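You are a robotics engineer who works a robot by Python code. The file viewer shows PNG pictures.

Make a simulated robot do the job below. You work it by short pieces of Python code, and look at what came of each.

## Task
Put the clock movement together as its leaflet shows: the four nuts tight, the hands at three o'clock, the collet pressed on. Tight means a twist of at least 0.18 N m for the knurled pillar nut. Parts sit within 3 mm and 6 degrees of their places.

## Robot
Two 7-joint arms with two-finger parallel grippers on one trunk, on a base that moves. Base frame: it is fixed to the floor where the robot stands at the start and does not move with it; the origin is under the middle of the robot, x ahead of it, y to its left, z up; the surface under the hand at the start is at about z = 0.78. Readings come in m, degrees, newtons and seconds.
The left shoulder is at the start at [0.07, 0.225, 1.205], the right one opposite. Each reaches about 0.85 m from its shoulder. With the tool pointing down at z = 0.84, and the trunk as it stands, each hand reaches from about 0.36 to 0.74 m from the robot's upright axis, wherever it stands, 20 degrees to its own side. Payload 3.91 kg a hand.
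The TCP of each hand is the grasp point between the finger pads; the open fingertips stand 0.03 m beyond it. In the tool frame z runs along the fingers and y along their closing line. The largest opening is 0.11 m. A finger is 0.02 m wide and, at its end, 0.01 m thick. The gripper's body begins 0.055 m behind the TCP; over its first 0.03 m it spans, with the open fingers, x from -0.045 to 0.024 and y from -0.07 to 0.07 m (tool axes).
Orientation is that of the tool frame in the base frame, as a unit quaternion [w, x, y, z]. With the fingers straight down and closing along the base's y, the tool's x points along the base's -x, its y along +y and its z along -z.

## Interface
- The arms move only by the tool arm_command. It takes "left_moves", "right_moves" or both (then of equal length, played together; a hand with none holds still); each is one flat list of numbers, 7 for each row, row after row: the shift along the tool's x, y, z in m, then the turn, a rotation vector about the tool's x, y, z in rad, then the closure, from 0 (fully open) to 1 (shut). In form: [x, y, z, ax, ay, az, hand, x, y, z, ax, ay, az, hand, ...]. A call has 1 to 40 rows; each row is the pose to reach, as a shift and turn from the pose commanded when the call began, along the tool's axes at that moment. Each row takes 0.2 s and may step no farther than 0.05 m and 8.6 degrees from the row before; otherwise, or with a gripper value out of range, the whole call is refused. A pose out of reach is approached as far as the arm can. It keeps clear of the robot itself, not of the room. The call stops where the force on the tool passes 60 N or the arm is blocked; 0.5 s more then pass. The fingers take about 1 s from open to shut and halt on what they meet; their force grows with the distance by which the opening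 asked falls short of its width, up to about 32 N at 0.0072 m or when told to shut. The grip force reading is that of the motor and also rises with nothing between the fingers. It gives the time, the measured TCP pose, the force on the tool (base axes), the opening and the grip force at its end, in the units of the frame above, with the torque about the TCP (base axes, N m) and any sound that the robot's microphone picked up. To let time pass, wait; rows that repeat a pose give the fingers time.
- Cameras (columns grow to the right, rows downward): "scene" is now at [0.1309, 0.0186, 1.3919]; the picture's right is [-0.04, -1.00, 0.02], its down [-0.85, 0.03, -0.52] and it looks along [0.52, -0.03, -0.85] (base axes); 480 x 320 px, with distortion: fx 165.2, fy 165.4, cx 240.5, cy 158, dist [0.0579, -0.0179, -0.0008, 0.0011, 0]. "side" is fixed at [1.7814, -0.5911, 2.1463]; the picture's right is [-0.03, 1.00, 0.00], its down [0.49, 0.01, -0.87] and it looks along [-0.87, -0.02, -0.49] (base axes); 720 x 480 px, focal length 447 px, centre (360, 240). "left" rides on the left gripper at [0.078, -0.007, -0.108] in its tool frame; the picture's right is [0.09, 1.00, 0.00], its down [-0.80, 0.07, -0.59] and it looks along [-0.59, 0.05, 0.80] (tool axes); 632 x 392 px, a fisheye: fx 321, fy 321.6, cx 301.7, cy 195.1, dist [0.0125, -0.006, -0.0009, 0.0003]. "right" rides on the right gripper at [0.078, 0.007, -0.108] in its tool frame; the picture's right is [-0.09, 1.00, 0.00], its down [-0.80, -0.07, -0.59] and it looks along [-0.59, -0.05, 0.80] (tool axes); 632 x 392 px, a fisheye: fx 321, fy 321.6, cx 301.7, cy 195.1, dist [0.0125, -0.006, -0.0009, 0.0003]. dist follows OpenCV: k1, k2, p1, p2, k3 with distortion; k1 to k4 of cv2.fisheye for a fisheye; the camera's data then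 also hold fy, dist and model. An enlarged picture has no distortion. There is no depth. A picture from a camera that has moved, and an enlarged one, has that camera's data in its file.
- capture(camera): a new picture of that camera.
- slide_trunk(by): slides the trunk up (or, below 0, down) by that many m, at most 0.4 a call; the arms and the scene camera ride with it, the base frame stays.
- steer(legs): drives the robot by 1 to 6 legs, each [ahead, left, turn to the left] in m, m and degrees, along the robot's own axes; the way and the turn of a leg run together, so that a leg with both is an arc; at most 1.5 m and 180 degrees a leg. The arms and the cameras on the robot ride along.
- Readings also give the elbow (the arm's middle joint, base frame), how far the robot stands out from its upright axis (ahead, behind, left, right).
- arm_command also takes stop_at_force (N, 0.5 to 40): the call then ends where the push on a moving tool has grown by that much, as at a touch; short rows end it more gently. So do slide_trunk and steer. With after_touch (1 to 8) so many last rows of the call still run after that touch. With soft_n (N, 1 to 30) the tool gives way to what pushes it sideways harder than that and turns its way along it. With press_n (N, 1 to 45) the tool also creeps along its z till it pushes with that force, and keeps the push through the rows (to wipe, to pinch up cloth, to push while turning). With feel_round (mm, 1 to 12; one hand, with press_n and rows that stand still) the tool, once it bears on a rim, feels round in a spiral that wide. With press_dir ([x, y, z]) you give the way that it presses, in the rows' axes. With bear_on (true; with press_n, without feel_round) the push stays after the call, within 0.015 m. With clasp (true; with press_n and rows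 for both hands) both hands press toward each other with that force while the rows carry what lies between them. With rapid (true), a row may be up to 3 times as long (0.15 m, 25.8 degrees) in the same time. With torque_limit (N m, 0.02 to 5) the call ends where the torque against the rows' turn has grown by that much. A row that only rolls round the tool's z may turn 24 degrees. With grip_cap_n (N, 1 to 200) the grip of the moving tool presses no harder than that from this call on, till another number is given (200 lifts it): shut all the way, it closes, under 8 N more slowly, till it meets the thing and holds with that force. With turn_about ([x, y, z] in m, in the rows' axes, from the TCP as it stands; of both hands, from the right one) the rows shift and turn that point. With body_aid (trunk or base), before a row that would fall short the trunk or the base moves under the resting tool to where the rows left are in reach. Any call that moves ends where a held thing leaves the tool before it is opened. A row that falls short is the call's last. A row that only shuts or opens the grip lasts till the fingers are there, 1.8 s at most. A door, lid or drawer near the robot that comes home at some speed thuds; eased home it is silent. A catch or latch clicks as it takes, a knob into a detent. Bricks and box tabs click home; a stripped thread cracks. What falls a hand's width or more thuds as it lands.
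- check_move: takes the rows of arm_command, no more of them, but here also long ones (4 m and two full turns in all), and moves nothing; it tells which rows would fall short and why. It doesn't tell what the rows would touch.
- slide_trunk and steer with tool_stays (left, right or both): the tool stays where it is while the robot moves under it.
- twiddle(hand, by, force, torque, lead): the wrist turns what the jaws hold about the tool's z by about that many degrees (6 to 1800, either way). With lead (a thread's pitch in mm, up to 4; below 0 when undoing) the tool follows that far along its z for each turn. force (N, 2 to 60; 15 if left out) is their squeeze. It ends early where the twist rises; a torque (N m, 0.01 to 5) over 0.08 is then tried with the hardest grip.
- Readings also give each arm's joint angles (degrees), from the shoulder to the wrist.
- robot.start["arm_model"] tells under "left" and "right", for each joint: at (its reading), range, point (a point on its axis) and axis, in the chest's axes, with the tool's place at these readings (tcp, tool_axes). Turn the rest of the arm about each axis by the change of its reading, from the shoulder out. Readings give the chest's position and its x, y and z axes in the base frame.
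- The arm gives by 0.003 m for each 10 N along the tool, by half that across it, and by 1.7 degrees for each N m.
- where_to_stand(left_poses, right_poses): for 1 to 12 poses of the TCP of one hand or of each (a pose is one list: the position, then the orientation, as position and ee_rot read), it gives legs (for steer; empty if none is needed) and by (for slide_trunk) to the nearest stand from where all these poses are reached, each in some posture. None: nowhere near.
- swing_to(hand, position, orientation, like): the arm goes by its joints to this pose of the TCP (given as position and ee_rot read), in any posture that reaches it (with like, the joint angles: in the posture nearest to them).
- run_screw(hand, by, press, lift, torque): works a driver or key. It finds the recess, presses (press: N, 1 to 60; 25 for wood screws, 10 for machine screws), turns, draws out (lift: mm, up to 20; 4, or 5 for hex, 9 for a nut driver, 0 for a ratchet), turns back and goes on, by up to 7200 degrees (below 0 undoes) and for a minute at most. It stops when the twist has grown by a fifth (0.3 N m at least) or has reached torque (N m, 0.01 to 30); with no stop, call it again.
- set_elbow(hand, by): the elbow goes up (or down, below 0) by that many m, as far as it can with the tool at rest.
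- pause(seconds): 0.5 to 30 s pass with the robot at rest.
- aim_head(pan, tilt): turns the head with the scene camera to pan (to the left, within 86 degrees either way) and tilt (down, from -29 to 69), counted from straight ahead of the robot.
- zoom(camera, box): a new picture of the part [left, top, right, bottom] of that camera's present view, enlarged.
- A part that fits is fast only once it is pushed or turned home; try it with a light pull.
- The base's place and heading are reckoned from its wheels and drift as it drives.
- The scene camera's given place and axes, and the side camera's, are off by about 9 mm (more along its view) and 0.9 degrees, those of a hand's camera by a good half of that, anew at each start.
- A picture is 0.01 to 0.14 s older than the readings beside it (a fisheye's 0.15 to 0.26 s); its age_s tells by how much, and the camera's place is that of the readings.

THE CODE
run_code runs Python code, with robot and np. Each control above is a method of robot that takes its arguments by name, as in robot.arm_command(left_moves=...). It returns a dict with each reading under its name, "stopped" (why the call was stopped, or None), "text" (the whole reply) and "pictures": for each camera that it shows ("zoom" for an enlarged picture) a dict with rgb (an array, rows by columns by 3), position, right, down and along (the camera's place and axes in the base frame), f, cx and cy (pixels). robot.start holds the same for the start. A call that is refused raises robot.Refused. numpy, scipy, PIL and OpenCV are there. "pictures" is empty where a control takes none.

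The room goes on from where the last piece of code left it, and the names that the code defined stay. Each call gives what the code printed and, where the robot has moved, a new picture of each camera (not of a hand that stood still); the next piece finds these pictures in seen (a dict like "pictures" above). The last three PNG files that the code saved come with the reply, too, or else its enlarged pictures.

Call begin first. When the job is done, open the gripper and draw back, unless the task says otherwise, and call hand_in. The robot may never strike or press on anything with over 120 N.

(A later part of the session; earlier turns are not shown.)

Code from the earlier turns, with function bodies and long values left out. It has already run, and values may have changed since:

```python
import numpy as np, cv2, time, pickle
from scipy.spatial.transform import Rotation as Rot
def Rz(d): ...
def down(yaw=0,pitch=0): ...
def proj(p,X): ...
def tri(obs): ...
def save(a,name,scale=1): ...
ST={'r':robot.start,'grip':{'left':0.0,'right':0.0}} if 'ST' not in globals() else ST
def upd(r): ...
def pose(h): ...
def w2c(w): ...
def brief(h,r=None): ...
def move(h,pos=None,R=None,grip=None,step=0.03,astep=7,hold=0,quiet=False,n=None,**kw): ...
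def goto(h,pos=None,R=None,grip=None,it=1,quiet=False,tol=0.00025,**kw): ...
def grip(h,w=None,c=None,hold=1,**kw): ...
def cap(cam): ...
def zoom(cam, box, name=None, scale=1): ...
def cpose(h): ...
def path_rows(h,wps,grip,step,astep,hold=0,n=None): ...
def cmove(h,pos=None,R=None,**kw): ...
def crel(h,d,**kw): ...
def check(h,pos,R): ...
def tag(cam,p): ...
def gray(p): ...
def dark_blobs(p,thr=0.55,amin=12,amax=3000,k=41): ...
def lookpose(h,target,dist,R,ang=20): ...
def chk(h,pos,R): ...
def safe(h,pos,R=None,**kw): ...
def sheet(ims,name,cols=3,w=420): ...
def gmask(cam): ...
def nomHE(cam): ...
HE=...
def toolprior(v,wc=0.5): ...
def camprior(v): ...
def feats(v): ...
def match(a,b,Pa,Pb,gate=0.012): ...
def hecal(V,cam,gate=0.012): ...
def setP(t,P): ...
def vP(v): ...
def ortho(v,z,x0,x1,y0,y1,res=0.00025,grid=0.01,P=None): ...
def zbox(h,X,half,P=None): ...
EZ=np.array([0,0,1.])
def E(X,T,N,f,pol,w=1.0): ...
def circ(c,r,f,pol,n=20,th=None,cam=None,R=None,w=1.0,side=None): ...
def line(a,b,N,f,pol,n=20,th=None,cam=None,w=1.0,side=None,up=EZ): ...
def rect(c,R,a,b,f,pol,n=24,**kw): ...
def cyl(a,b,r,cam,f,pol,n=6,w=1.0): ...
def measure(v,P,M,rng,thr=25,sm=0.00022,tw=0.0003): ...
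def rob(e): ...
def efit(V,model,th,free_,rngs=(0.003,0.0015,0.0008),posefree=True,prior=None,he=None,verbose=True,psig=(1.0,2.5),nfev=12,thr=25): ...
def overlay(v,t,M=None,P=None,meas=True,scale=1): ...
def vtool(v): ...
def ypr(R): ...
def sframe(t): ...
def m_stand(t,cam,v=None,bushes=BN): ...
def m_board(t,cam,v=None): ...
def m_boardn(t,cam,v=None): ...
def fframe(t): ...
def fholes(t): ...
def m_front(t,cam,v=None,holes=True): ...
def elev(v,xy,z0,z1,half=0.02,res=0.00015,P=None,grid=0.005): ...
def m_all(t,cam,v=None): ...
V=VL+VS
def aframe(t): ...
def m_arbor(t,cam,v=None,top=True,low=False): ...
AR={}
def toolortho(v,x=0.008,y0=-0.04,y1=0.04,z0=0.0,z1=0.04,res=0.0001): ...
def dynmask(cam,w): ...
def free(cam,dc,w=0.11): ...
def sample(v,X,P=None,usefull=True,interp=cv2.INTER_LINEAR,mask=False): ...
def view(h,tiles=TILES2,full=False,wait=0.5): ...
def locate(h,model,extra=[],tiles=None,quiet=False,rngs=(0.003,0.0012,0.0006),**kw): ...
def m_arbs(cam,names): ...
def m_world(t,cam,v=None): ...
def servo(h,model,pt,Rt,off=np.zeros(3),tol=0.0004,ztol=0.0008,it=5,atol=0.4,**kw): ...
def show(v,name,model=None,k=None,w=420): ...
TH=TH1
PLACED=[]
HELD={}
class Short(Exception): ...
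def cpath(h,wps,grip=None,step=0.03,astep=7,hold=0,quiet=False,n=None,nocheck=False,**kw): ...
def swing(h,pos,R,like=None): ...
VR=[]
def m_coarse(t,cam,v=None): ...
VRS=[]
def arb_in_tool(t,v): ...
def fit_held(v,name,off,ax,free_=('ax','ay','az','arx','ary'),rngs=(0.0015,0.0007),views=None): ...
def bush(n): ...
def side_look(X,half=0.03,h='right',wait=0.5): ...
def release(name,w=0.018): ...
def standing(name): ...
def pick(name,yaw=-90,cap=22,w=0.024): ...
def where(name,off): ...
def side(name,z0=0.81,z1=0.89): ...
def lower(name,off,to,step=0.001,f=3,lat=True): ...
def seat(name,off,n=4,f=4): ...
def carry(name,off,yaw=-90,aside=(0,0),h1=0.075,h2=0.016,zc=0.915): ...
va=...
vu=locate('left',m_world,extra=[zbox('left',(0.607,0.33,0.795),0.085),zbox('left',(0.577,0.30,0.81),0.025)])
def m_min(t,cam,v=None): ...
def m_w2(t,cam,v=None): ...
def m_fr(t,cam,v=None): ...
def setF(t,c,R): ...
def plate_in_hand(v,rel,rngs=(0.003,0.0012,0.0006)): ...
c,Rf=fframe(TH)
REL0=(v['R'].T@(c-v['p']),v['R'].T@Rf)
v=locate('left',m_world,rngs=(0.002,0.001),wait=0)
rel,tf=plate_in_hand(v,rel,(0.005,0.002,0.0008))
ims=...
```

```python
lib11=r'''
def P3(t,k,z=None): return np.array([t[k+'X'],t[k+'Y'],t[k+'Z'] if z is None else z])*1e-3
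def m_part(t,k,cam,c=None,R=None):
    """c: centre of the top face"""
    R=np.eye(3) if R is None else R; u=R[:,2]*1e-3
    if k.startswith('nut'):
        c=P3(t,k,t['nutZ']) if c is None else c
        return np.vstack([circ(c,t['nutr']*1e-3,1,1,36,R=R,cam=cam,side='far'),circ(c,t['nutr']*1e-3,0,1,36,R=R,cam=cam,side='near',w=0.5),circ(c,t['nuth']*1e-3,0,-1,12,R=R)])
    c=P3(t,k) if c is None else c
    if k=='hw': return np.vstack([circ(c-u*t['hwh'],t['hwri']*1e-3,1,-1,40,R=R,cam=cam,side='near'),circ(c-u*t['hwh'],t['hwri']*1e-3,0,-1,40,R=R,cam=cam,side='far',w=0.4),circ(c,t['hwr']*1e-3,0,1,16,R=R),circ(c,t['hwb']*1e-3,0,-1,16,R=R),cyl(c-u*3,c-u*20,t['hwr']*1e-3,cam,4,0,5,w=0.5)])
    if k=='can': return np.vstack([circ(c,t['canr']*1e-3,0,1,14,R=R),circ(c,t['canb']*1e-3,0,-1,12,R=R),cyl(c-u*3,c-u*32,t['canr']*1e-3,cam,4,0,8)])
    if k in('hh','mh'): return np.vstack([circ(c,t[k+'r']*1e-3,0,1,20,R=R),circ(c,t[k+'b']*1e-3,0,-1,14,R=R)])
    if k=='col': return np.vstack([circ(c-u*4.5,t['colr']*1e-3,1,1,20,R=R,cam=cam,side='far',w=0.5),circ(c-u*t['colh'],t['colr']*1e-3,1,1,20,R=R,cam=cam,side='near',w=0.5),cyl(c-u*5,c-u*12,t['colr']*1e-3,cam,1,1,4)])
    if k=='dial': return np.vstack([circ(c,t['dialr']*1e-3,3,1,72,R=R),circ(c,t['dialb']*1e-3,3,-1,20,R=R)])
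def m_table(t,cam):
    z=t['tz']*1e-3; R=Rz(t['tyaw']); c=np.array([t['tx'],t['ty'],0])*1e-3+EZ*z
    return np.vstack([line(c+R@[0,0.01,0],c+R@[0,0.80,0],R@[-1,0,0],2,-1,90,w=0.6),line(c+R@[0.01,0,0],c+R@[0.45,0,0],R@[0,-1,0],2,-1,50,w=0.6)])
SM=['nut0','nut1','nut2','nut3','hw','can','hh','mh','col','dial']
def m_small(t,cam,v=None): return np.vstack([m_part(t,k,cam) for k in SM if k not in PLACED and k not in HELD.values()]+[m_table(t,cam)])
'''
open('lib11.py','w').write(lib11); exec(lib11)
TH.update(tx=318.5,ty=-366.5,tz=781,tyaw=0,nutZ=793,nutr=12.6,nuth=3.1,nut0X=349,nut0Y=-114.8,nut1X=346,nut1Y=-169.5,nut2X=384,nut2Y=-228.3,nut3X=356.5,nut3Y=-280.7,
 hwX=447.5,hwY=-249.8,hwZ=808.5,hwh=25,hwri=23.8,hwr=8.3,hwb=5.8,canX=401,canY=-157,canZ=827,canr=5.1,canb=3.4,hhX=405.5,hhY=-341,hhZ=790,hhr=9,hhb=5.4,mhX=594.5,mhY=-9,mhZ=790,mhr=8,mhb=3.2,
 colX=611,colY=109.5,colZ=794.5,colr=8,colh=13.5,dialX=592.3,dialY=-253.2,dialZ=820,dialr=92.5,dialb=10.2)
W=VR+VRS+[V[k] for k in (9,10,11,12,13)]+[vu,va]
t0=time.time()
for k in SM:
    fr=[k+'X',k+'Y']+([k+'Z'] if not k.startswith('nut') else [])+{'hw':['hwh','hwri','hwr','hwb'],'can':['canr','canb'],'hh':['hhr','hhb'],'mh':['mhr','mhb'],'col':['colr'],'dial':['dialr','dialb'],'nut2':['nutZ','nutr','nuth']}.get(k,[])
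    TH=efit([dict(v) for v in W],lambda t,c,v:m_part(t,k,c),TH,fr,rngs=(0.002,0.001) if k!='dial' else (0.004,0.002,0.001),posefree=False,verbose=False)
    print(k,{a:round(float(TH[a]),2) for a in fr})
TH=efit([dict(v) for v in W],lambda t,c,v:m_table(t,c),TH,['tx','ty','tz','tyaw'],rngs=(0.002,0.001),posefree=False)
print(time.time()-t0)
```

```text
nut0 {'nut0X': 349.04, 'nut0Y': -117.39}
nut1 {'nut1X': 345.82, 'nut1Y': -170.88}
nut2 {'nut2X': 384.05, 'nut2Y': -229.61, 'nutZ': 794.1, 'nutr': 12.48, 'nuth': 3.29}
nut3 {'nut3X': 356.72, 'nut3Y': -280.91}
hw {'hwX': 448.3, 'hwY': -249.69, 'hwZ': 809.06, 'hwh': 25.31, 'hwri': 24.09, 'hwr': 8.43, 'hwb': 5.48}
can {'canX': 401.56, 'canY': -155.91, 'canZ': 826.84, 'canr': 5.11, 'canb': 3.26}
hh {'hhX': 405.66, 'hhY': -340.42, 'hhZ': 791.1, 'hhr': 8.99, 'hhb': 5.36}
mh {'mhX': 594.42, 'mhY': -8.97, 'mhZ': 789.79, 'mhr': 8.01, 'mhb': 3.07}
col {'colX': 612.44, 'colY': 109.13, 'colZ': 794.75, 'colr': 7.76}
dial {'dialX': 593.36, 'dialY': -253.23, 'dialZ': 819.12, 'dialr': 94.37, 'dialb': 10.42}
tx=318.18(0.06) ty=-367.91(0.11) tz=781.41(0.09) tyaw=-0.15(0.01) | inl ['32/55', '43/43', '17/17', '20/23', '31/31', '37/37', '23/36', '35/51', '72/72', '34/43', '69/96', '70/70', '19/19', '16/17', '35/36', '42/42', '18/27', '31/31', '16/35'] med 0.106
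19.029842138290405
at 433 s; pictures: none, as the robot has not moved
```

```python
t0=time.time()
TH.update(nut0X=349,nut0Y=-116,nut1Y=-170.3)
fr=[k+a for k in SM for a in 'XY']+[k+'Z' for k in SM[4:]]+['nutZ','nutr','nuth','hwh','hwri','hwr','hwb','canr','canb','hhr','hhb','mhr','mhb','colr','dialr','dialb','tx','ty','tz','tyaw']
Mfix={}
def m_all2(t,cam,v=None):
    key=cam.tobytes()
    if key not in Mfix: Mfix[key]=m_all(t,cam)
    return np.vstack([Mfix[key],m_small(t,cam)])
TH=efit(W,m_all2,TH,fr,rngs=(0.0022,0.001),nfev=8,he='right')
print(time.time()-t0)
sheet([overlay(v,v['tiles'][k],m_small(TH,vP(v)[0])) for v,k in ((VR[8],1),(VR[7],1),(VR[9],1))],'a.png',3,500)
pickle.dump((TH,HE,AR),open('state.pkl','wb'))
```

```text
nut0X=349.18(0.04) nut0Y=-118.09(0.05) nut1X=345.94(0.05) nut1Y=-171.55(0.06) nut2X=383.98(0.05) nut2Y=-229.64(0.07) nut3X=356.63(0.06) nut3Y=-280.96(0.09) hwX=448.27(0.05) hwY=-249.89(0.08) canX=401.55(0.04) canY=-155.85(0.05) hhX=405.85(0.07) hhY=-341.63(0.18) mhX=594.42(0.05) mhY=-8.98(0.03) colX=612.47(0.09) colY=109.12(0.06) dialX=593.39(0.07) dialY=-253.14(0.08) hwZ=809.05(0.07) canZ=826.93(0.08) hhZ=790.08(0.18) mhZ=789.79(0.07) colZ=794.67(0.13) dialZ=819.09(0.07) nutZ=794.08(0.06) nutr=12.55(0.02) nuth=3.26(0.02) hwh=25.43(0.09) hwri=24.11(0.04) hwr=8.48(0.03) hwb=5.47(0.03) canr=5.10(0.02) canb=3.30(0.04) hhr=8.99(0.05) hhb=5.32(0.06) mhr=8.02(0.02) mhb=3.06(0.03) colr=7.77(0.05) dialr=94.39(0.05) dialb=10.49(0.05) tx=318.16(0.08) ty=-368.77(0.13) tz=781.31(0.09) tyaw=-0.15(0.01) | inl ['692/760', '479/506', '395/405', '406/448', '531/578', '350/412', '356/461', '329/389', '461/514', '240/418', '509/629', '557/626', '444/459', '362/373', '405/415', '684/698', '881/913', '435/512', '820/947'] med 0.073
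he [  75.9605    8.1407 -105.4793] [0.3079 0.3091 0.3019 0.7611 0.7405 0.7352]
126.4605221748352
at 433 s; pictures: a.png
```

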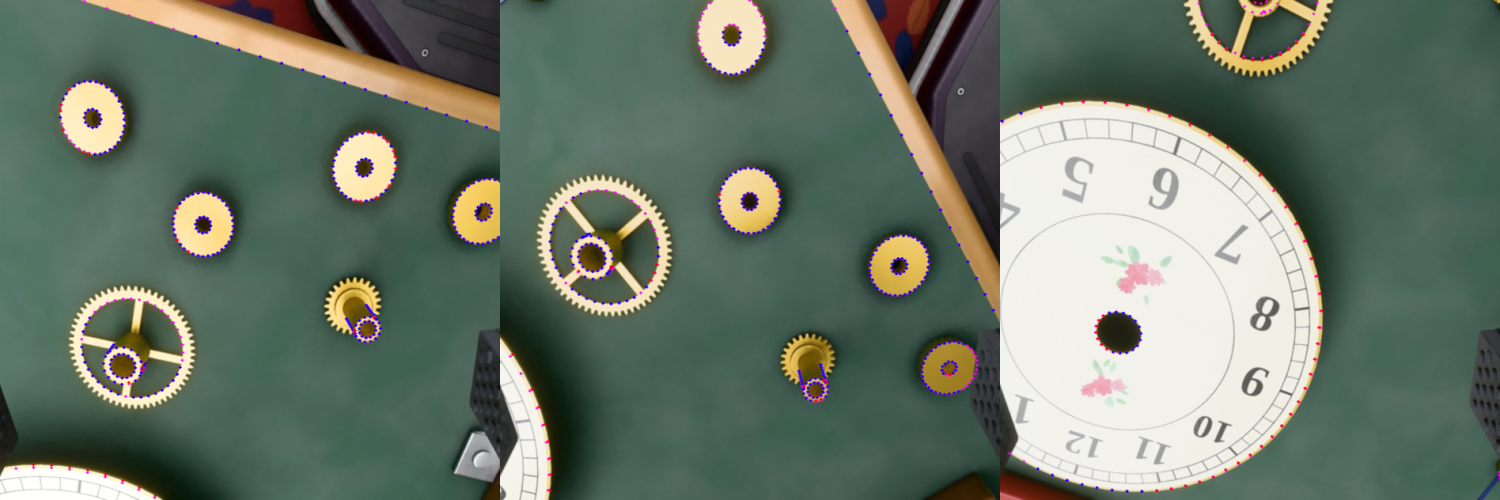

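```python
def occl(M,cam,c,R,a,b=None,marg=0.002):
    """zero the weight of points hidden behind a flat rectangle (a,b) or disc (a)"""
    X=(M[:,:3]-c)@R; C=(cam-c)@R; s=C[2]/(C[2]-X[:,2]+1e-12); Q=C+s[:,None]*(X-C)
    hid=(s>0)&(s<0.995)&(((np.abs(Q[:,0])<a+marg)&(np.abs(Q[:,1])<b+marg)) if b else (np.hypot(Q[:,0],Q[:,1])<a+marg))
    M=M.copy(); M[hid,11]=0; return M
def m_bholes(t,cam): return np.vstack([circ(np.array([a['ax'],a['ay'],t['bz']])*1e-3,0.0032,5,-1,10) for a in AR.values()])
def m_static(t,cam,v=None): return np.vstack([m_stand(t,cam,bushes=[]),m_board(t,cam),m_boardn(t,cam),m_bholes(t,cam),m_small(t,cam)])
def mk_occ(tf):
    c,R=fframe(tf)
    return lambda t,cam,v=None: occl(m_static(t,cam),cam,c,R,0.085,0.065)
def predF(rel):
    v=dict(cam='left'); v['tp'],v['tR']=pose('left'); v['cp'],v['cR']=cpose('left'); p,R=toolprior(v); return setF(TH,p+R@rel[0],R@rel[1])
p0=cpose('left')[0]
cmove('left',p0+[0,0,0.05],step=0.004)
cmove('left',[0.50,0.27,0.93],step=0.006)
cmove('left',[0.50,0.27,0.99],down(-154),step=0.004,astep=2.0)
cmove('left',[0.49,0.25,0.995],down(-199.0),step=0.004,astep=2.0)
v=locate('left',mk_occ(predF(rel))); rel,tf=plate_in_hand(v,rel,(0.005,0.002,0.0008))
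save(v['tiles'][1],'a.png',0.5)
```

```text
l t=436 p=[573.7 301.5 890.2] ypr=[-109.54    0.13   -0.19] F=[-0.2  0.6 -8. ] T=[ 0.12  0.25 -0.02] w=11.9 g=32.3 e [-0.6  1.3 -0.4] J [ 103   37 -122   74  -70   15   18]
l t=439 p=[499.9 269.6 930.3] ypr=[-109.54    0.23   -0.12] F=[-0.4  0.4 -6.5] T=[0.08 0.24 0.01] w=11.9 g=31.9 e [-0.1 -0.4  0.3] J [ 110   46 -119   98  -75   11   30]
l t=444 p=[501.2 269.7 989.6] ypr=[-154.23   -0.25    0.06] F=[ 0.   0.5 -6.6] T=[ 0.23  0.08 -0.01] w=11.9 g=32.3 e [ 1.2 -0.3 -0.4] J [ 122   45 -124  100  -76   19  -14]
l t=449 p=[489.7 250.2 994.3] ypr=[161.24  -0.02  -0.11] F=[-0.1 -0.2 -6.8] T=[ 0.21 -0.1  -0.03] w=11.9 g=31.8 e [-0.3  0.2 -0.7] J [ 126   42 -127  103  -74   21  -53]
  vis p=[488.98 251.29 995.35] ypr=[161.09  -0.04  -0.02] inl 201/204 sd=[0.17 0.15 0.1 ] vs cmd [-1.   1.3  0.4]
  plate c [476.75 217.43 961.97] yaw,rx,ry [-0.5   0.76 -0.11] | in hand [-0.58 36.01 33.37] [ 0.79 -0.23  1.06] inl 140 143
at 450 s; pictures: scene, left, side, a.png
```

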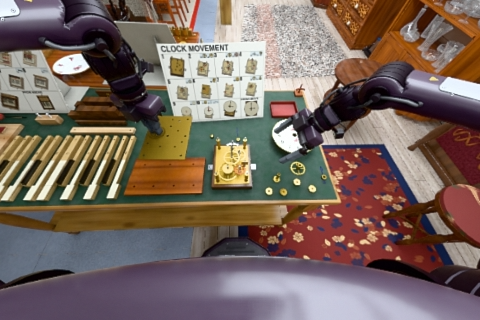

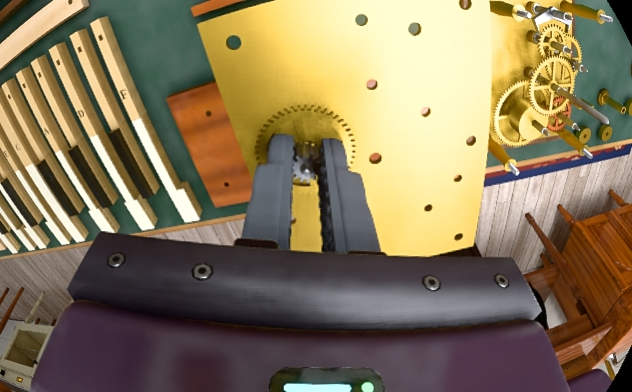

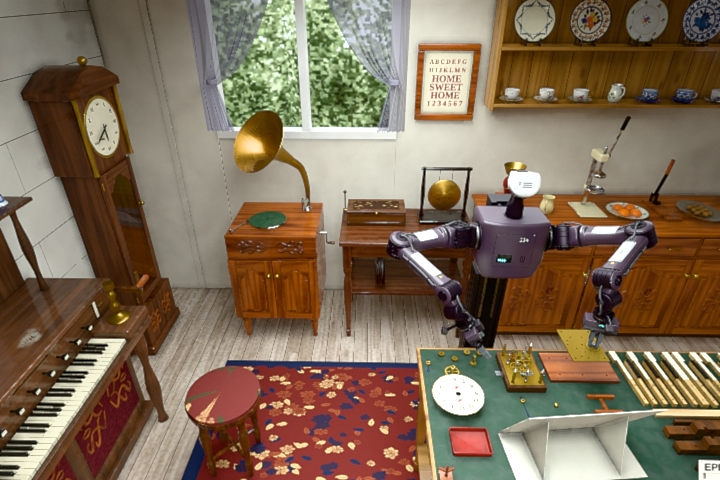

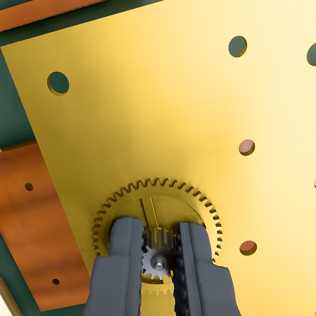

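```python
def m_frside(t,cam):
    c,R=fframe(t); o=[rect(c,R,0.085,0.065,4,0,26,cam=cam,w=0.8),rect(c-R[:,2]*0.004,R,0.085,0.065,4,0,26,cam=cam,side='near',w=0.8)]
    for x,y,r in fholes(t): o.append(circ(c+R@np.array([x,y,0])*1e-3,r*1e-3,0,-1,10,R=R,w=0.6))
    return np.vstack(o)
def platefit(rel,zc=True):
    tf=predF(rel); c,R=fframe(tf); occ=mk_occ(tf)
    v=locate('left',occ,extra=[zbox('left',c,0.022)],quiet=True); rel,tf=plate_in_hand(v,rel); c,R=fframe(tf); occ=mk_occ(tf)
    vo=locate('right',occ,extra=[zbox('right',c+[0.05,-0.02,-0.01],0.055,vP(ST['vright'])),zbox('right',c+[-0.05,-0.02,-0.01],0.055,vP(ST['vright']))],quiet=True,wait=0,rngs=(0.002,0.001,0.0006))
    cache={}
    def mm(t,cam,vv):
        k=cam.tobytes()
        if k not in cache: cache[k]=occ(TH,cam)
        return np.vstack([cache[k],m_fr(t,cam) if vv['cam']=='left' else m_frside(t,cam)])
    t=efit([v,vo],mm,tf,['fx','fy','fz','fyaw','frx','fry'],rngs=(0.0012,0.0006),verbose=False,psig=(2,3)); v['p'],v['R']=vtool(v); c,R=fframe(t); cs,Rs=sframe(TH)
    rel=(v['R'].T@(c-v['p']),v['R'].T@R)
    print(f"  PLATE d={np.round((c-cs-EZ*TH['ph']*1e-3-EZ*0.004)*1e3,2)} dyaw,rx,ry={np.round([t['fyaw']-TH['syaw'],t['frx'],t['fry']],2)} sd={np.round(t['_sd'][:6],2)} inl L {v['nin']}/{v['nall']} R {vo['nin']}/{vo['nall']} F={ST['r'].get('left_mean force')}")
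    return rel,t,v,vo
def plate_goal(h): cs,Rs=sframe(TH); return cs+EZ*(TH['ph']*1e-3+0.004+h),Rs
def plate_corr(t,v,h,gain=1.0,rot=True,**kw):
    c,R=fframe(t); cg,Rg=plate_goal(h); dR=Rot.from_rotvec(Rot.from_matrix(Rg@R.T).as_rotvec()*gain*rot).as_matrix()
    dc=(cg-c)*np.array([gain,gain,1]); dp=c+dc+dR@(v['p']-c)-v['p']; cp,cR=cpose('left')
    return cmove('left',cp+dp,dR@cR,**kw)
plate_corr(tf,v,0.087,step=0.007)
rel,tf,v,vo=platefit(rel)
sheet([overlay(v,v['tiles'][3]),overlay(vo,vo['tiles'][1])[::-1,::-1],overlay(v,v['tiles'][0]),overlay(v,v['tiles'][2])],'a.png',4,400)
```

```text
l t=456 p=[469.5  51.9 994.7] ypr=[161.36   0.34   0.64] F=[-0.3 -0.4 -6.7] T=[ 0.22 -0.08 -0.01] w=11.9 g=32.0 e [-0.6  0.2  0.1] J [ 118   16 -114   98  -71   24  -28]
  plate c [456.28  18.69 962.98] yaw,rx,ry [-0.43 -0.06 -0.24] | in hand [-0.63 36.02 33.38] [ 0.8  -0.19  1.11] inl 153 153
  PLATE d=[-0.7   0.09 87.93] dyaw,rx,ry=[-0.32 -0.06 -0.24] sd=[0.1  0.11 0.1  0.03 0.13 0.08] inl L 603/615 R 113/157 F=[0.33, -0.53, -7.55]
at 457 s; pictures: scene, left, side, a.png
```

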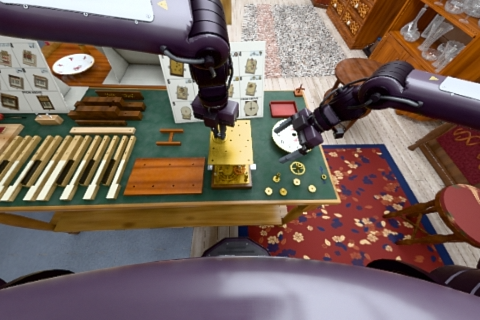

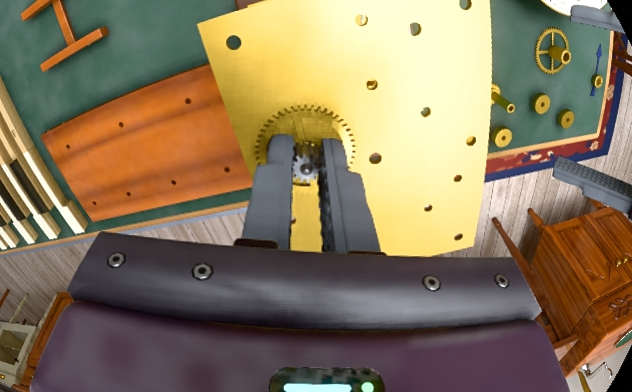

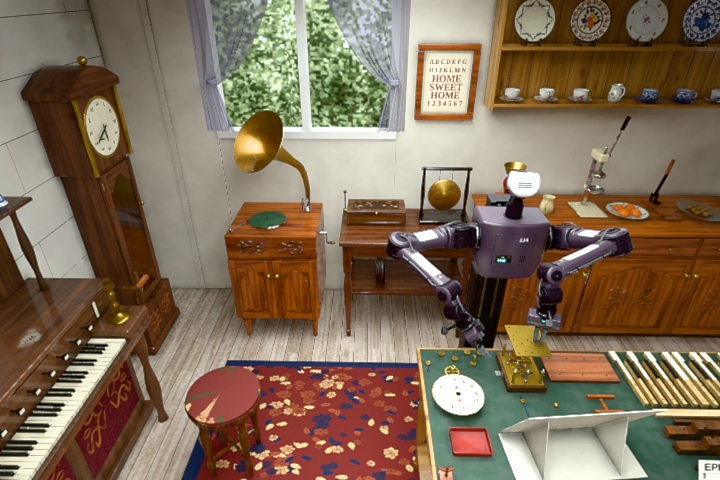

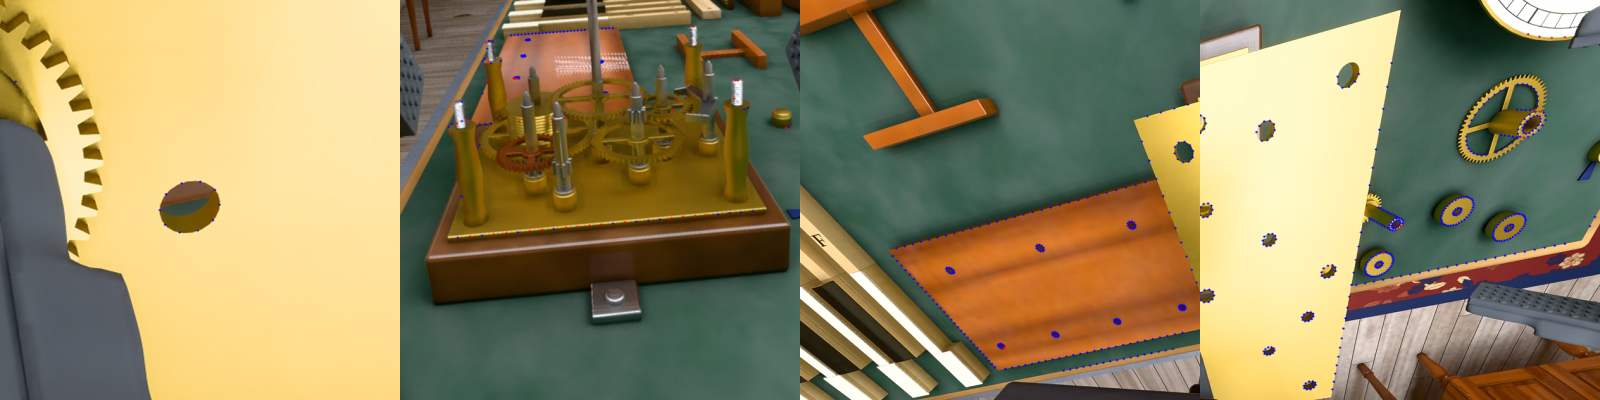

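```python
def platefitL(rel):
    tf=predF(rel); occ=mk_occ(tf)
    v=locate('left',occ,quiet=True); rel,t=plate_in_hand(v,rel); c,R=fframe(t); cg,_=plate_goal(0)
    print(f"  PLATE d={np.round((c-cg)*1e3,2)} dyaw,rx,ry={np.round([t['fyaw']-TH['syaw'],t['frx'],t['fry']],2)} inl {v['nin']}/{v['nall']} F={ST['r'].get('left_mean force')} T={ST['r']['left_torque']}")
    return rel,t,v
def plate_servo(h,tol=0.35,atol=0.25,it=7,ztol=1.2):
    global rel,tf,v
    for i in range(it+1):
        rel,tf,v=platefitL(rel); c,R=fframe(tf); d=(c-plate_goal(h)[0])*1e3; a=np.array([tf['fyaw']-TH['syaw'],tf['frx'],tf['fry']])
        if np.linalg.norm(d[:2])<tol and abs(d[2])<ztol and abs(a[0])<atol and np.abs(a[1:]).max()<0.35: return True
        if i<it: plate_corr(tf,v,h,gain=0.7,rot=bool(abs(a[0])>atol*0.7 or np.abs(a[1:]).max()>0.3),quiet=True,step=0.002)
    return False
plate_corr(tf,v,0.072,step=0.002)
ok=plate_servo(0.071); print(ok)
r=crel('left',[0,0,-0.012],step=0.0008,stop_at_force=2.5)
rel,tf,v,vo=platefit(rel)
sheet([v['tiles'][3],vo['tiles'][1]['rgb'][::-1,::-1]],'a.png',2,400)
```

```text
l t=458 p=[470.5  49.9 978.5] ypr=[161.36  -0.21   0.85] F=[ 0.5 -0.2 -7.9] T=[ 0.27 -0.08 -0.01] w=11.9 g=32.0 e [-0.2 -1.7 -0.2] J [ 116   16 -115   98  -70   23  -28]
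  plate c [457.17  17.83 946.59] yaw,rx,ry [-0.46 -0.2   0.21] | in hand [-0.65 36.01 33.39] [ 0.79 -0.2   1.12] inl 153 153
  PLATE d=[ 0.2  -0.77 71.54] dyaw,rx,ry=[-0.35 -0.2   0.21] inl 436/448 F=[0.0, -0.39, -7.22] T=[0.23, -0.07, -0.02]
  plate c [457.41  18.38 946.44] yaw,rx,ry [0.02 0.13 0.11] | in hand [-0.65 36.01 33.38] [ 0.79 -0.19  1.12] inl 154 154
  PLATE d=[ 0.43 -0.22 71.39] dyaw,rx,ry=[0.13 0.13 0.11] inl 443/451 F=[-0.01, -0.02, -7.0] T=[0.25, -0.08, 0.03]
  plate c [456.25  18.87 945.47] yaw,rx,ry [0.02 0.14 0.12] | in hand [-0.65 36.01 33.38] [ 0.8  -0.2   1.13] inl 152 153
  PLATE d=[-0.73  0.27 70.42] dyaw,rx,ry=[0.13 0.14 0.12] inl 440/451 F=[-0.12, -0.36, -7.37] T=[0.26, -0.12, -0.02]
  plate c [457.11  18.42 946.48] yaw,rx,ry [0.01 0.13 0.12] | in hand [-0.65 36.01 33.39] [ 0.79 -0.19  1.13] inl 153 153
  PLATE d=[ 0.13 -0.18 71.43] dyaw,rx,ry=[0.12 0.13 0.12] inl 442/450 F=[0.06, 0.11, -7.13] T=[0.27, -0.05, 0.02]
True
l t=465 p=[469.4  52.9 965.8] ypr=[161.94  -0.14   0.6 ] F=[ 0.7  0.3 -7.3] T=[ 0.21 -0.09  0.01] w=11.9 g=32.4 e [-1.1  0.8 -0.6] J [ 115   15 -115   98  -69   21  -27]
  plate c [456.37  19.25 934.45] yaw,rx,ry [-0.01  0.13  0.14] | in hand [-0.66 36.01 33.38] [ 0.8  -0.2   1.15] inl 152 152
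  PLATE d=[-0.6   0.65 59.47] dyaw,rx,ry=[0.09 0.21 0.14] sd=[0.09 0.09 0.07 0.03 0.04 0.04] inl L 582/593 R 272/314 F=[0.14, -0.17, -7.61]
at 466 s; pictures: scene, left, side, a.png
```

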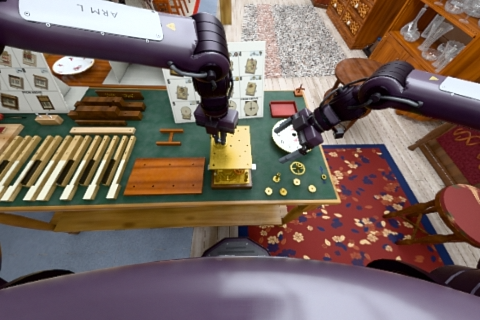

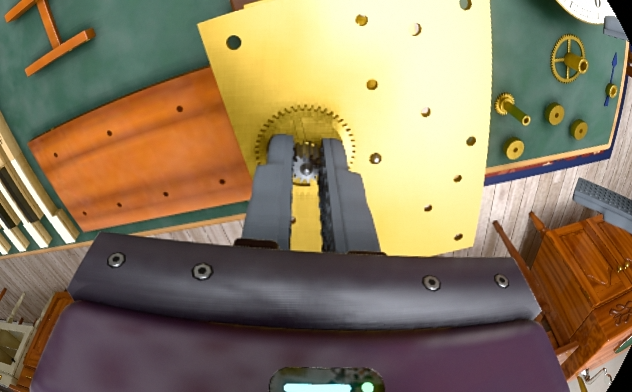

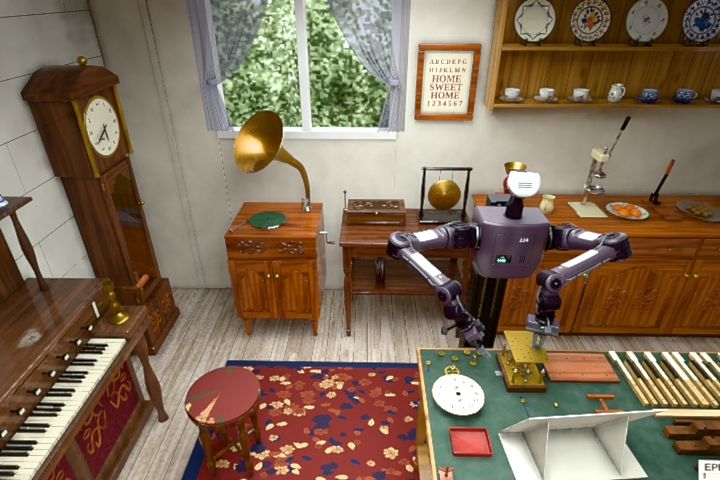

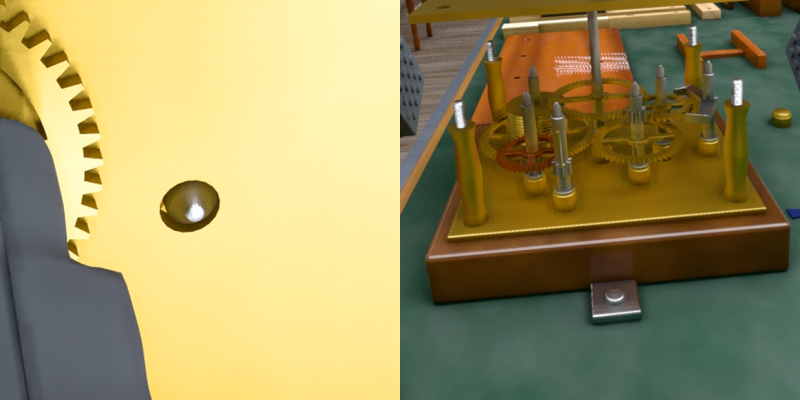

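```python
for h in (0.045,0.030,0.018):
    r=plate_corr(tf,v,h,gain=0.6,rot=False,step=0.0015,stop_at_force=2.5,quiet=True)
    rel,tf,v=platefitL(rel)
    if r.get('stopped'): break
else:
    ok=plate_servo(0.017); print(ok)
rel,tf,v,vo=platefit(rel)
sheet([vo['tiles'][4]['rgb'][::-1,::-1],vo['tiles'][3]['rgb'][::-1,::-1]],'a.png',2,500)
```

```text
plate c [457.53  18.23 919.83] yaw,rx,ry [-0.01  0.1   0.11] | in hand [-0.69 36.02 33.43] [ 0.77 -0.17  1.16] inl 143 144
  PLATE d=[ 0.55 -0.37 44.78] dyaw,rx,ry=[0.1  0.1  0.11] inl 429/437 F=[0.11, -0.03, -7.6] T=[0.22, -0.1, 0.0]
  plate c [456.79  19.3  905.15] yaw,rx,ry [-0.03  0.15  0.13] | in hand [-0.69 36.01 33.37] [ 0.81 -0.21  1.18] inl 143 144
  PLATE d=[-0.19  0.7  30.1 ] dyaw,rx,ry=[0.08 0.15 0.13] inl 400/402 F=[0.05, 0.37, -7.3] T=[0.26, -0.06, 0.0]
  plate c [457.39  17.6  893.2 ] yaw,rx,ry [-0.04  0.13  0.11] | in hand [-0.7  36.01 33.39] [ 0.79 -0.19  1.19] inl 146 147
  PLATE d=[ 0.41 -0.99 18.15] dyaw,rx,ry=[0.07 0.13 0.11] inl 376/379 F=[-0.34, 0.24, -7.24] T=[0.24, -0.11, -0.01]
  plate c [457.35  17.71 893.27] yaw,rx,ry [-0.04  0.13  0.11] | in hand [-0.7  36.01 33.39] [ 0.8  -0.19  1.19] inl 146 147
  PLATE d=[ 0.37 -0.89 18.22] dyaw,rx,ry=[0.07 0.13 0.11] inl 379/380 F=[-0.39, -0.31, -7.24] T=[0.24, -0.1, 0.04]
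  plate c [457.22  18.39 891.88] yaw,rx,ry [-0.04  0.14  0.12] | in hand [-0.7  36.01 33.39] [ 0.8  -0.19  1.19] inl 146 146
  PLATE d=[ 0.24 -0.21 16.83] dyaw,rx,ry=[0.07 0.14 0.12] inl 369/372 F=[0.12, 0.07, -7.83] T=[0.24, -0.08, 0.0]
True
  plate c [457.24  18.37 891.94] yaw,rx,ry [-0.05  0.14  0.12] | in hand [-0.71 36.01 33.4 ] [ 0.8 -0.2  1.2] inl 144 144
  PLATE d=[ 0.26 -0.22 16.78] dyaw,rx,ry=[0.08 0.02 0.1 ] sd=[0.08 0.07 0.07 0.03 0.06 0.05] inl L 513/518 R 219/258 F=[-0.08, 0.09, -7.35]
at 476 s; pictures: scene, left, side, a.png
```

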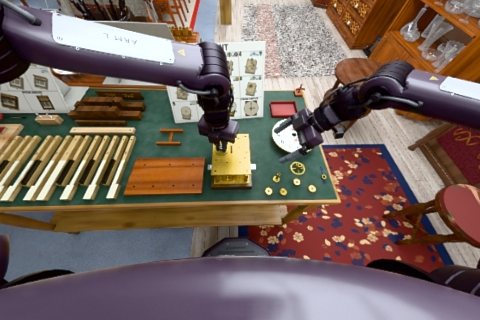

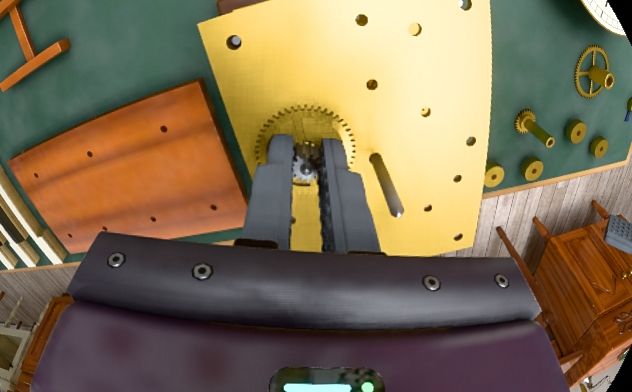

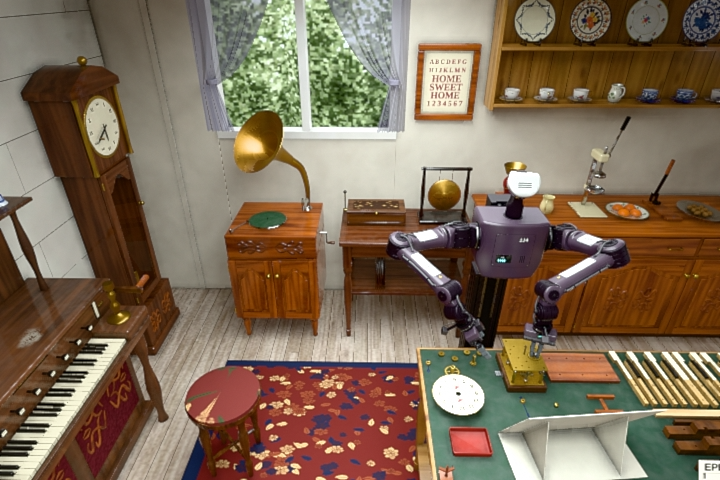

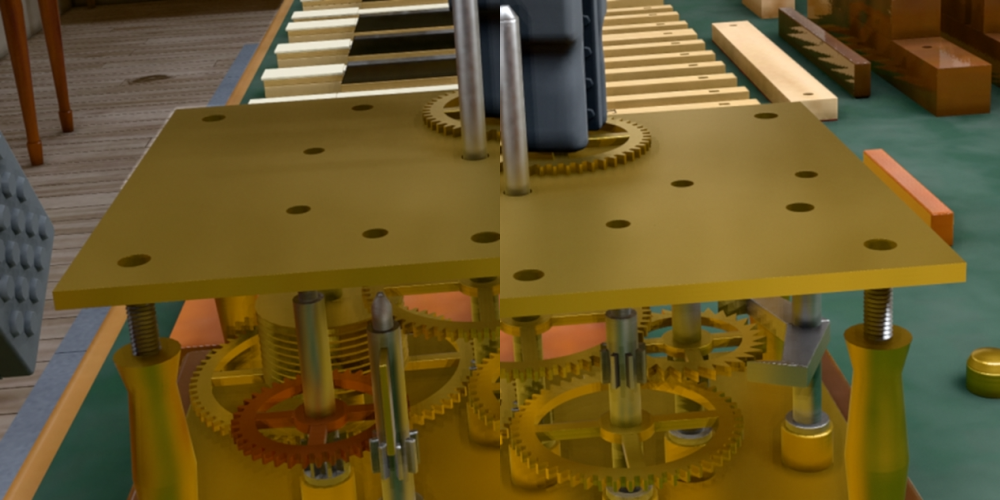

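```python
for h in (0.0125,0.009,0.005,0.002):
    r=plate_corr(tf,v,h,gain=0.6,rot=False,step=0.0005,stop_at_force=3,quiet=True)
    rel,tf,v=platefitL(rel)
    if r.get('stopped') or ST['r']['left_mean force'][2]>-4: break
rel,tf,v,vo=platefit(rel)
sheet([vo['tiles'][4]['rgb'][::-1,::-1],vo['tiles'][3]['rgb'][::-1,::-1]],'a.png',2,500)
```

```text
plate c [456.53  18.2  887.74] yaw,rx,ry [-0.07  0.15  0.1 ] | in hand [-0.72 36.01 33.4 ] [ 0.81 -0.19  1.22] inl 147 148
  PLATE d=[-0.45 -0.4  12.69] dyaw,rx,ry=[0.04 0.15 0.1 ] inl 365/367 F=[0.41, 0.22, -7.3] T=[0.22, -0.1, -0.01]
  plate c [457.41  19.24 883.28] yaw,rx,ry [-0.09  0.15  0.14] | in hand [-0.73 36.01 33.4 ] [ 0.81 -0.2   1.23] inl 145 147
  PLATE d=[0.43 0.64 8.23] dyaw,rx,ry=[0.02 0.15 0.14] inl 372/375 F=[0.27, 0.06, -7.31] T=[0.25, -0.07, 0.0]
  plate c [456.49  18.51 879.55] yaw,rx,ry [-0.1   0.12  0.1 ] | in hand [-0.75 36.02 33.44] [ 0.79 -0.18  1.24] inl 140 142
  PLATE d=[-0.49 -0.09  4.5 ] dyaw,rx,ry=[0.01 0.12 0.1 ] inl 362/366 F=[0.21, -0.23, -6.91] T=[0.27, -0.06, -0.04]
  plate c [457.    18.81 877.78] yaw,rx,ry [-0.09  0.12  0.12] | in hand [-0.75 36.01 33.43] [ 0.79 -0.2   1.25] inl 141 144
  PLATE d=[0.02 0.21 2.73] dyaw,rx,ry=[0.02 0.12 0.12] inl 352/354 F=[0.37, -0.17, -7.57] T=[0.23, -0.08, -0.01]
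  plate c [457.18  18.54 877.29] yaw,rx,ry [-0.12  0.14  0.15] | in hand [-0.74 36.01 33.43] [ 0.79 -0.2   1.26] inl 144 145
  PLATE d=[ 0.18 -0.12  2.29] dyaw,rx,ry=[-0.02  0.27  0.16] sd=[0.07 0.06 0.08 0.03 0.04 0.05] inl L 496/499 R 190/236 F=[0.05, 0.12, -7.34]
at 486 s; pictures: scene, left, side, a.png
```

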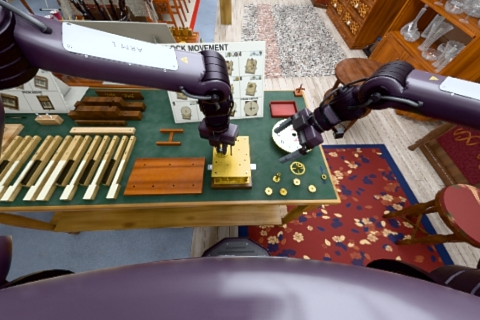

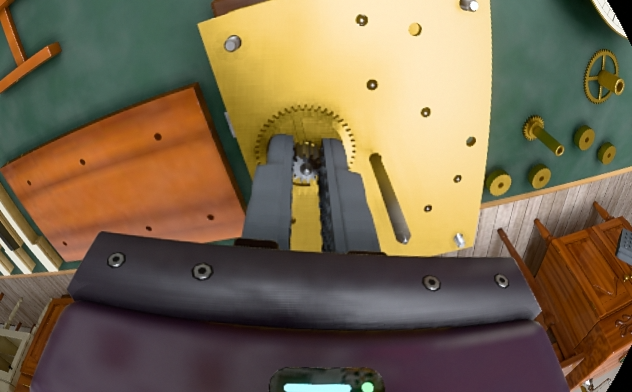

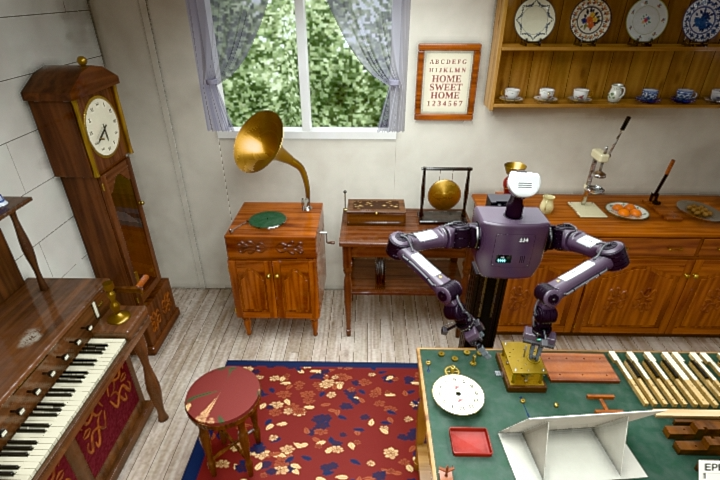

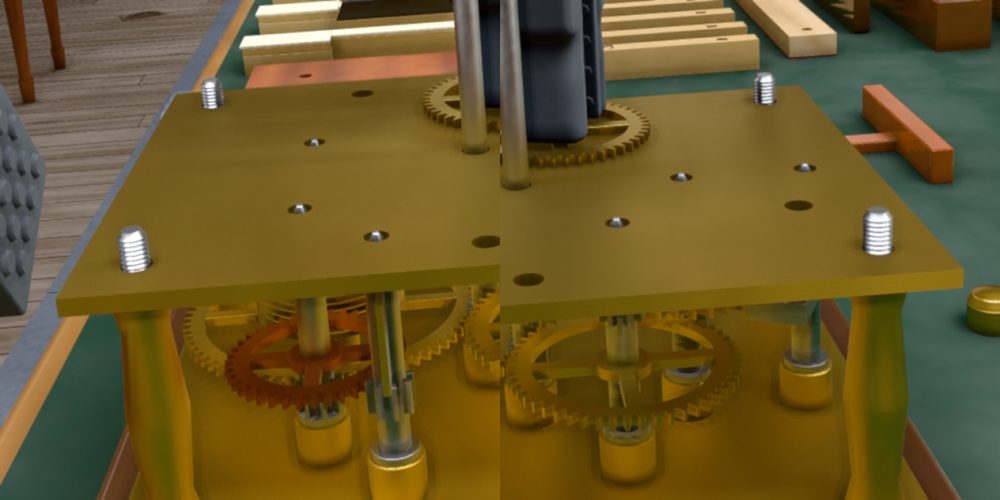

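```python
r=crel('left',[0,0,-0.005],step=0.0005,stop_at_force=7)
rel,tf,v=platefitL(rel)
grip('left',0.020,hold=2); HELD['left']=None; PLACED.append('front')
crel('left',[0,0,0.03],step=0.004,stop_at_force=4)
crel('left',[0,0,0.055],step=0.01,stop_at_force=4)
cg,Rg=plate_goal(0); TH0=dict(TH); TH=setF(TH,cg,Rg)
def m_w3(t,cam,v=None):
    c,R=fframe(t); return np.vstack([occl(m_static(t,cam),cam,c,R,0.085,0.065),m_front(t,cam),m_min(t,cam)])
v=locate('left',mk_occ(TH)); vo=locate('right',mk_occ(TH),extra=[zbox('right',cg+[0.045,-0.02,-0.01],0.055,vP(ST['vright'])),zbox('right',cg+[-0.045,-0.02,-0.01],0.055,vP(ST['vright']))])
t=efit([v,vo],m_w3,TH,['fx','fy','fz','fyaw','frx','fry'],rngs=(0.0012,0.0006),psig=(2,3)); print(cg*1e3)
sheet([vo['tiles'][4]['rgb'][::-1,::-1],vo['tiles'][3]['rgb'][::-1,::-1]],'a.png',2,500)
```

```text
(resync) l t=488 p=[469.3  52.  907.2] ypr=[161.94  -0.02   0.58] F=[ 0.6  0.6 -7.5] T=[ 0.2  -0.11  0.04] w=11.8 g=31.7 STOP:stopped in row 10 (left hand): the force on the tool changed by as much as was asked; the commanded pose now lies on the row's line, as far along as the tool got e [-1.3 -0.2  2.1] J [ 108   14 -119   96  -64   15  -27]
  plate c [456.48  18.84 875.19] yaw,rx,ry [-0.14 -0.08 -0.04] | in hand [-0.76 36.04 33.34] [0.67 0.02 1.35] inl 138 143
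  PLATE d=[-0.5   0.24  0.14] dyaw,rx,ry=[-0.03 -0.08 -0.04] inl 335/338 F=[0.77, 0.22, -7.3] T=[0.22, -0.14, 0.05]
l t=491 p=[468.4  51.6 907.3] ypr=[161.94  -0.12   0.71] F=[ 0.2 -1.1  1.7] T=[-0.02  0.    0.  ] w=19.6 g=0.0
l t=493 p=[468.7  51.  936.2] ypr=[161.94  -0.01   0.7 ] F=[-0.9  0.  -0.4] T=[-0.01  0.   -0.01] w=20.0 g=0.1 e [-0.6 -1.  -2. ] J [ 111   15 -117   97  -67   18  -27]
l t=495 p=[470.6  51.3 992. ] ypr=[161.94  -0.14   0.6 ] F=[ 0.   0.6 -0.1] T=[-0.02 -0.02 -0.02] w=20.0 g=0.2 e [ 1.3 -0.7 -1.2] J [ 117   16 -113   97  -72   24  -28]
  vis p=[469.28  52.74 992.96] ypr=[161.74  -0.08   0.72] inl 553/561 sd=[0.14 0.09 0.07] vs cmd [-0.   0.7 -0.2]
  vis p=[ 460.06 -156.26  953.04] ypr=[ 90.15 -37.92   0.11] inl 70/88 sd=[0.64 0.33 0.44] vs cmd [-3.9  2.2  0.2]
fx=456.61(0.07) fy=18.50(0.06) fz=875.44(0.09) fyaw=-0.24(0.03) frx=0.01(0.05) fry=-0.07(0.04) | inl ['732/758', '220/262'] med 0.059
[456.9778  18.5979 875.0499]
at 496 s; pictures: scene, left, side, a.png
```

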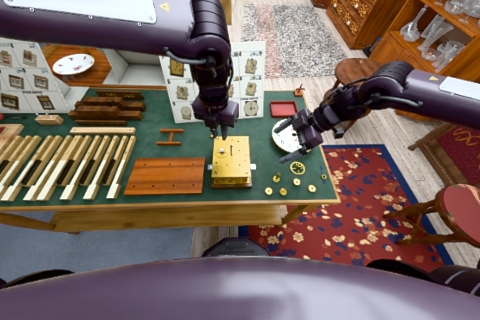

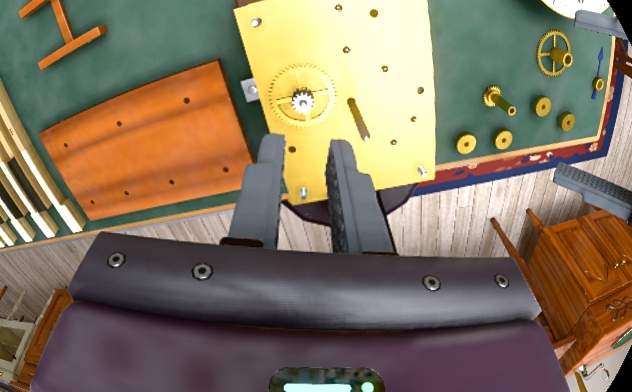

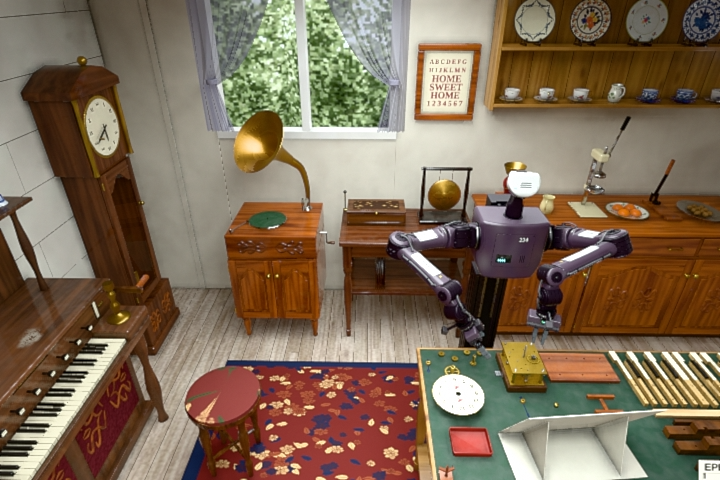

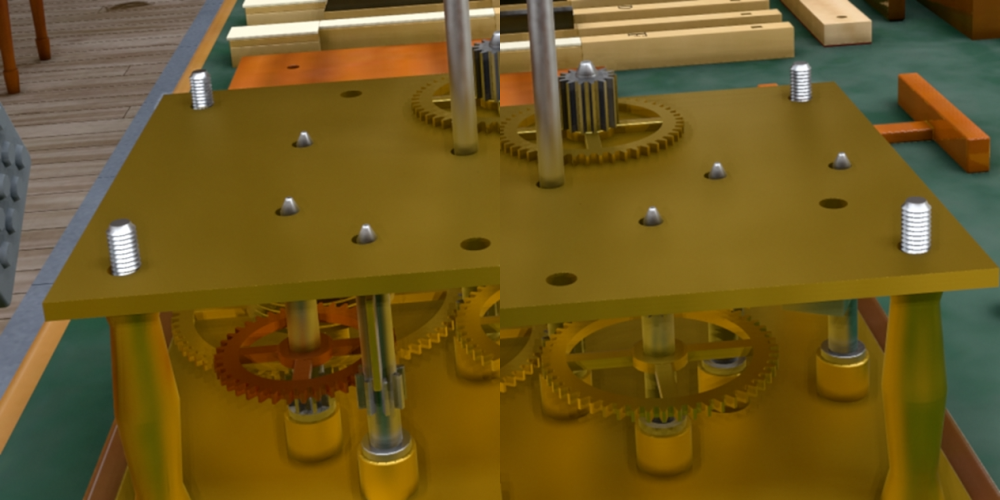

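```python
TH.update({k:t[k] for k in ('fx','fy','fz','fyaw')}); TH.update(frx=0,fry=0)
R=down(-90,-38); pos=lookpose('left',(0.457,0.02,0.875),0.38,R,ang=22); print(pos)
cpath('left',[(cpose('left')[0]+[0,0,0.02],None),([0.47,0.24,1.02],down(-140)),(pos,R)],grip=0.0)
vl=locate('left',m_w3)
cmove('right',[0.40,-0.20,0.95],down(90))
FR=[]
for w in (0.06,0.03,0.007):
    grip('right',w); FR.append(view('right',[[150,60,450,300],[240,100,360,220]]))
sheet([toolortho(v,x=0.0104) for v in FR],'a.png',3,520)
def stud(i,j):
    c,R=sframe(TH); return c+R@np.array([i*TH['pa'],j*TH['pb'],0])*1e-3+EZ*(TH['fz']*1e-3-c[2])
for k in range(4): print(k,chk('right',P3(TH,'nut%d'%k,814),down(90))[:120])
for i in(1,-1):
    for j in(1,-1):
        for yaw in (60,90,150,200): print(i,j,yaw,chk('right',stud(i,j)+[0,0,0.033],down(yaw))[:150])
```

```text
[0.464  0.2211 1.0279]
l t=501 p=[ 463.3  222.6 1027.8] ypr=[-89.94 -38.2    0.06] F=[-0.3  0.2  0.4] T=[ 0.02  0.01 -0.03] w=109.9 g=0.1 e [-0.7  1.5 -0.1] J [ 116   68 -113  108  -60   36   50]
  vis p=[ 464.55  221.95 1028.31] ypr=[-90.05 -38.14   0.1 ] inl 520/648 sd=[0.11 0.09 0.09] vs cmd [0.5 0.8 0.4]
(resync) r t=504 p=[ 394.7 -196.9  949.2] ypr=[90.32  0.24 -0.08] F=[-0.3 -0.2 -0.1] T=[ 0.02 -0.03  0.03] w=110.0 g=0.1 e [-5.3  3.1 -0.8] J [ 117   53 -120  124  -74    9   68]
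r t=505 p=[ 394.3 -197.3  949.1] ypr=[90.32  0.16  0.16] F=[ 0.1 -0.7  0.5] T=[0.   0.06 0.  ] w=59.9 g=0.1
r t=507 p=[ 394.1 -198.7  949.5] ypr=[90.32  0.16  0.32] F=[ 0.5 -0.8 -0.6] T=[0. 0. 0.] w=29.8 g=0.1
r t=508 p=[ 394.1 -198.6  949. ] ypr=[90.32  0.16  0.32] F=[-0.2  0.1  0.3] T=[0.02 0.01 0.01] w=7.7 g=0.2
0 every row is in reach
1 every row is in reach
2 every row is in reach
3 every row is in reach
1 1 60 every row is in reach
1 1 90 every row is in reach
1 1 150 every row is in reach
1 1 200 every row is in reach
1 -1 60 every row is in reach
1 -1 90 every row is in reach
1 -1 150 every row is in reach
1 -1 200 every row is in reach
-1 1 60 every row is in reach
-1 1 90 every row is in reach
-1 1 150 every row is in reach
-1 1 200 every row is in reach
-1 -1 60 every row is in reach
-1 -1 90 every row is in reach
-1 -1 150 every row is in reach
-1 -1 200 every row is in reach
at 509 s; pictures: scene, right, left, side, a.png
```

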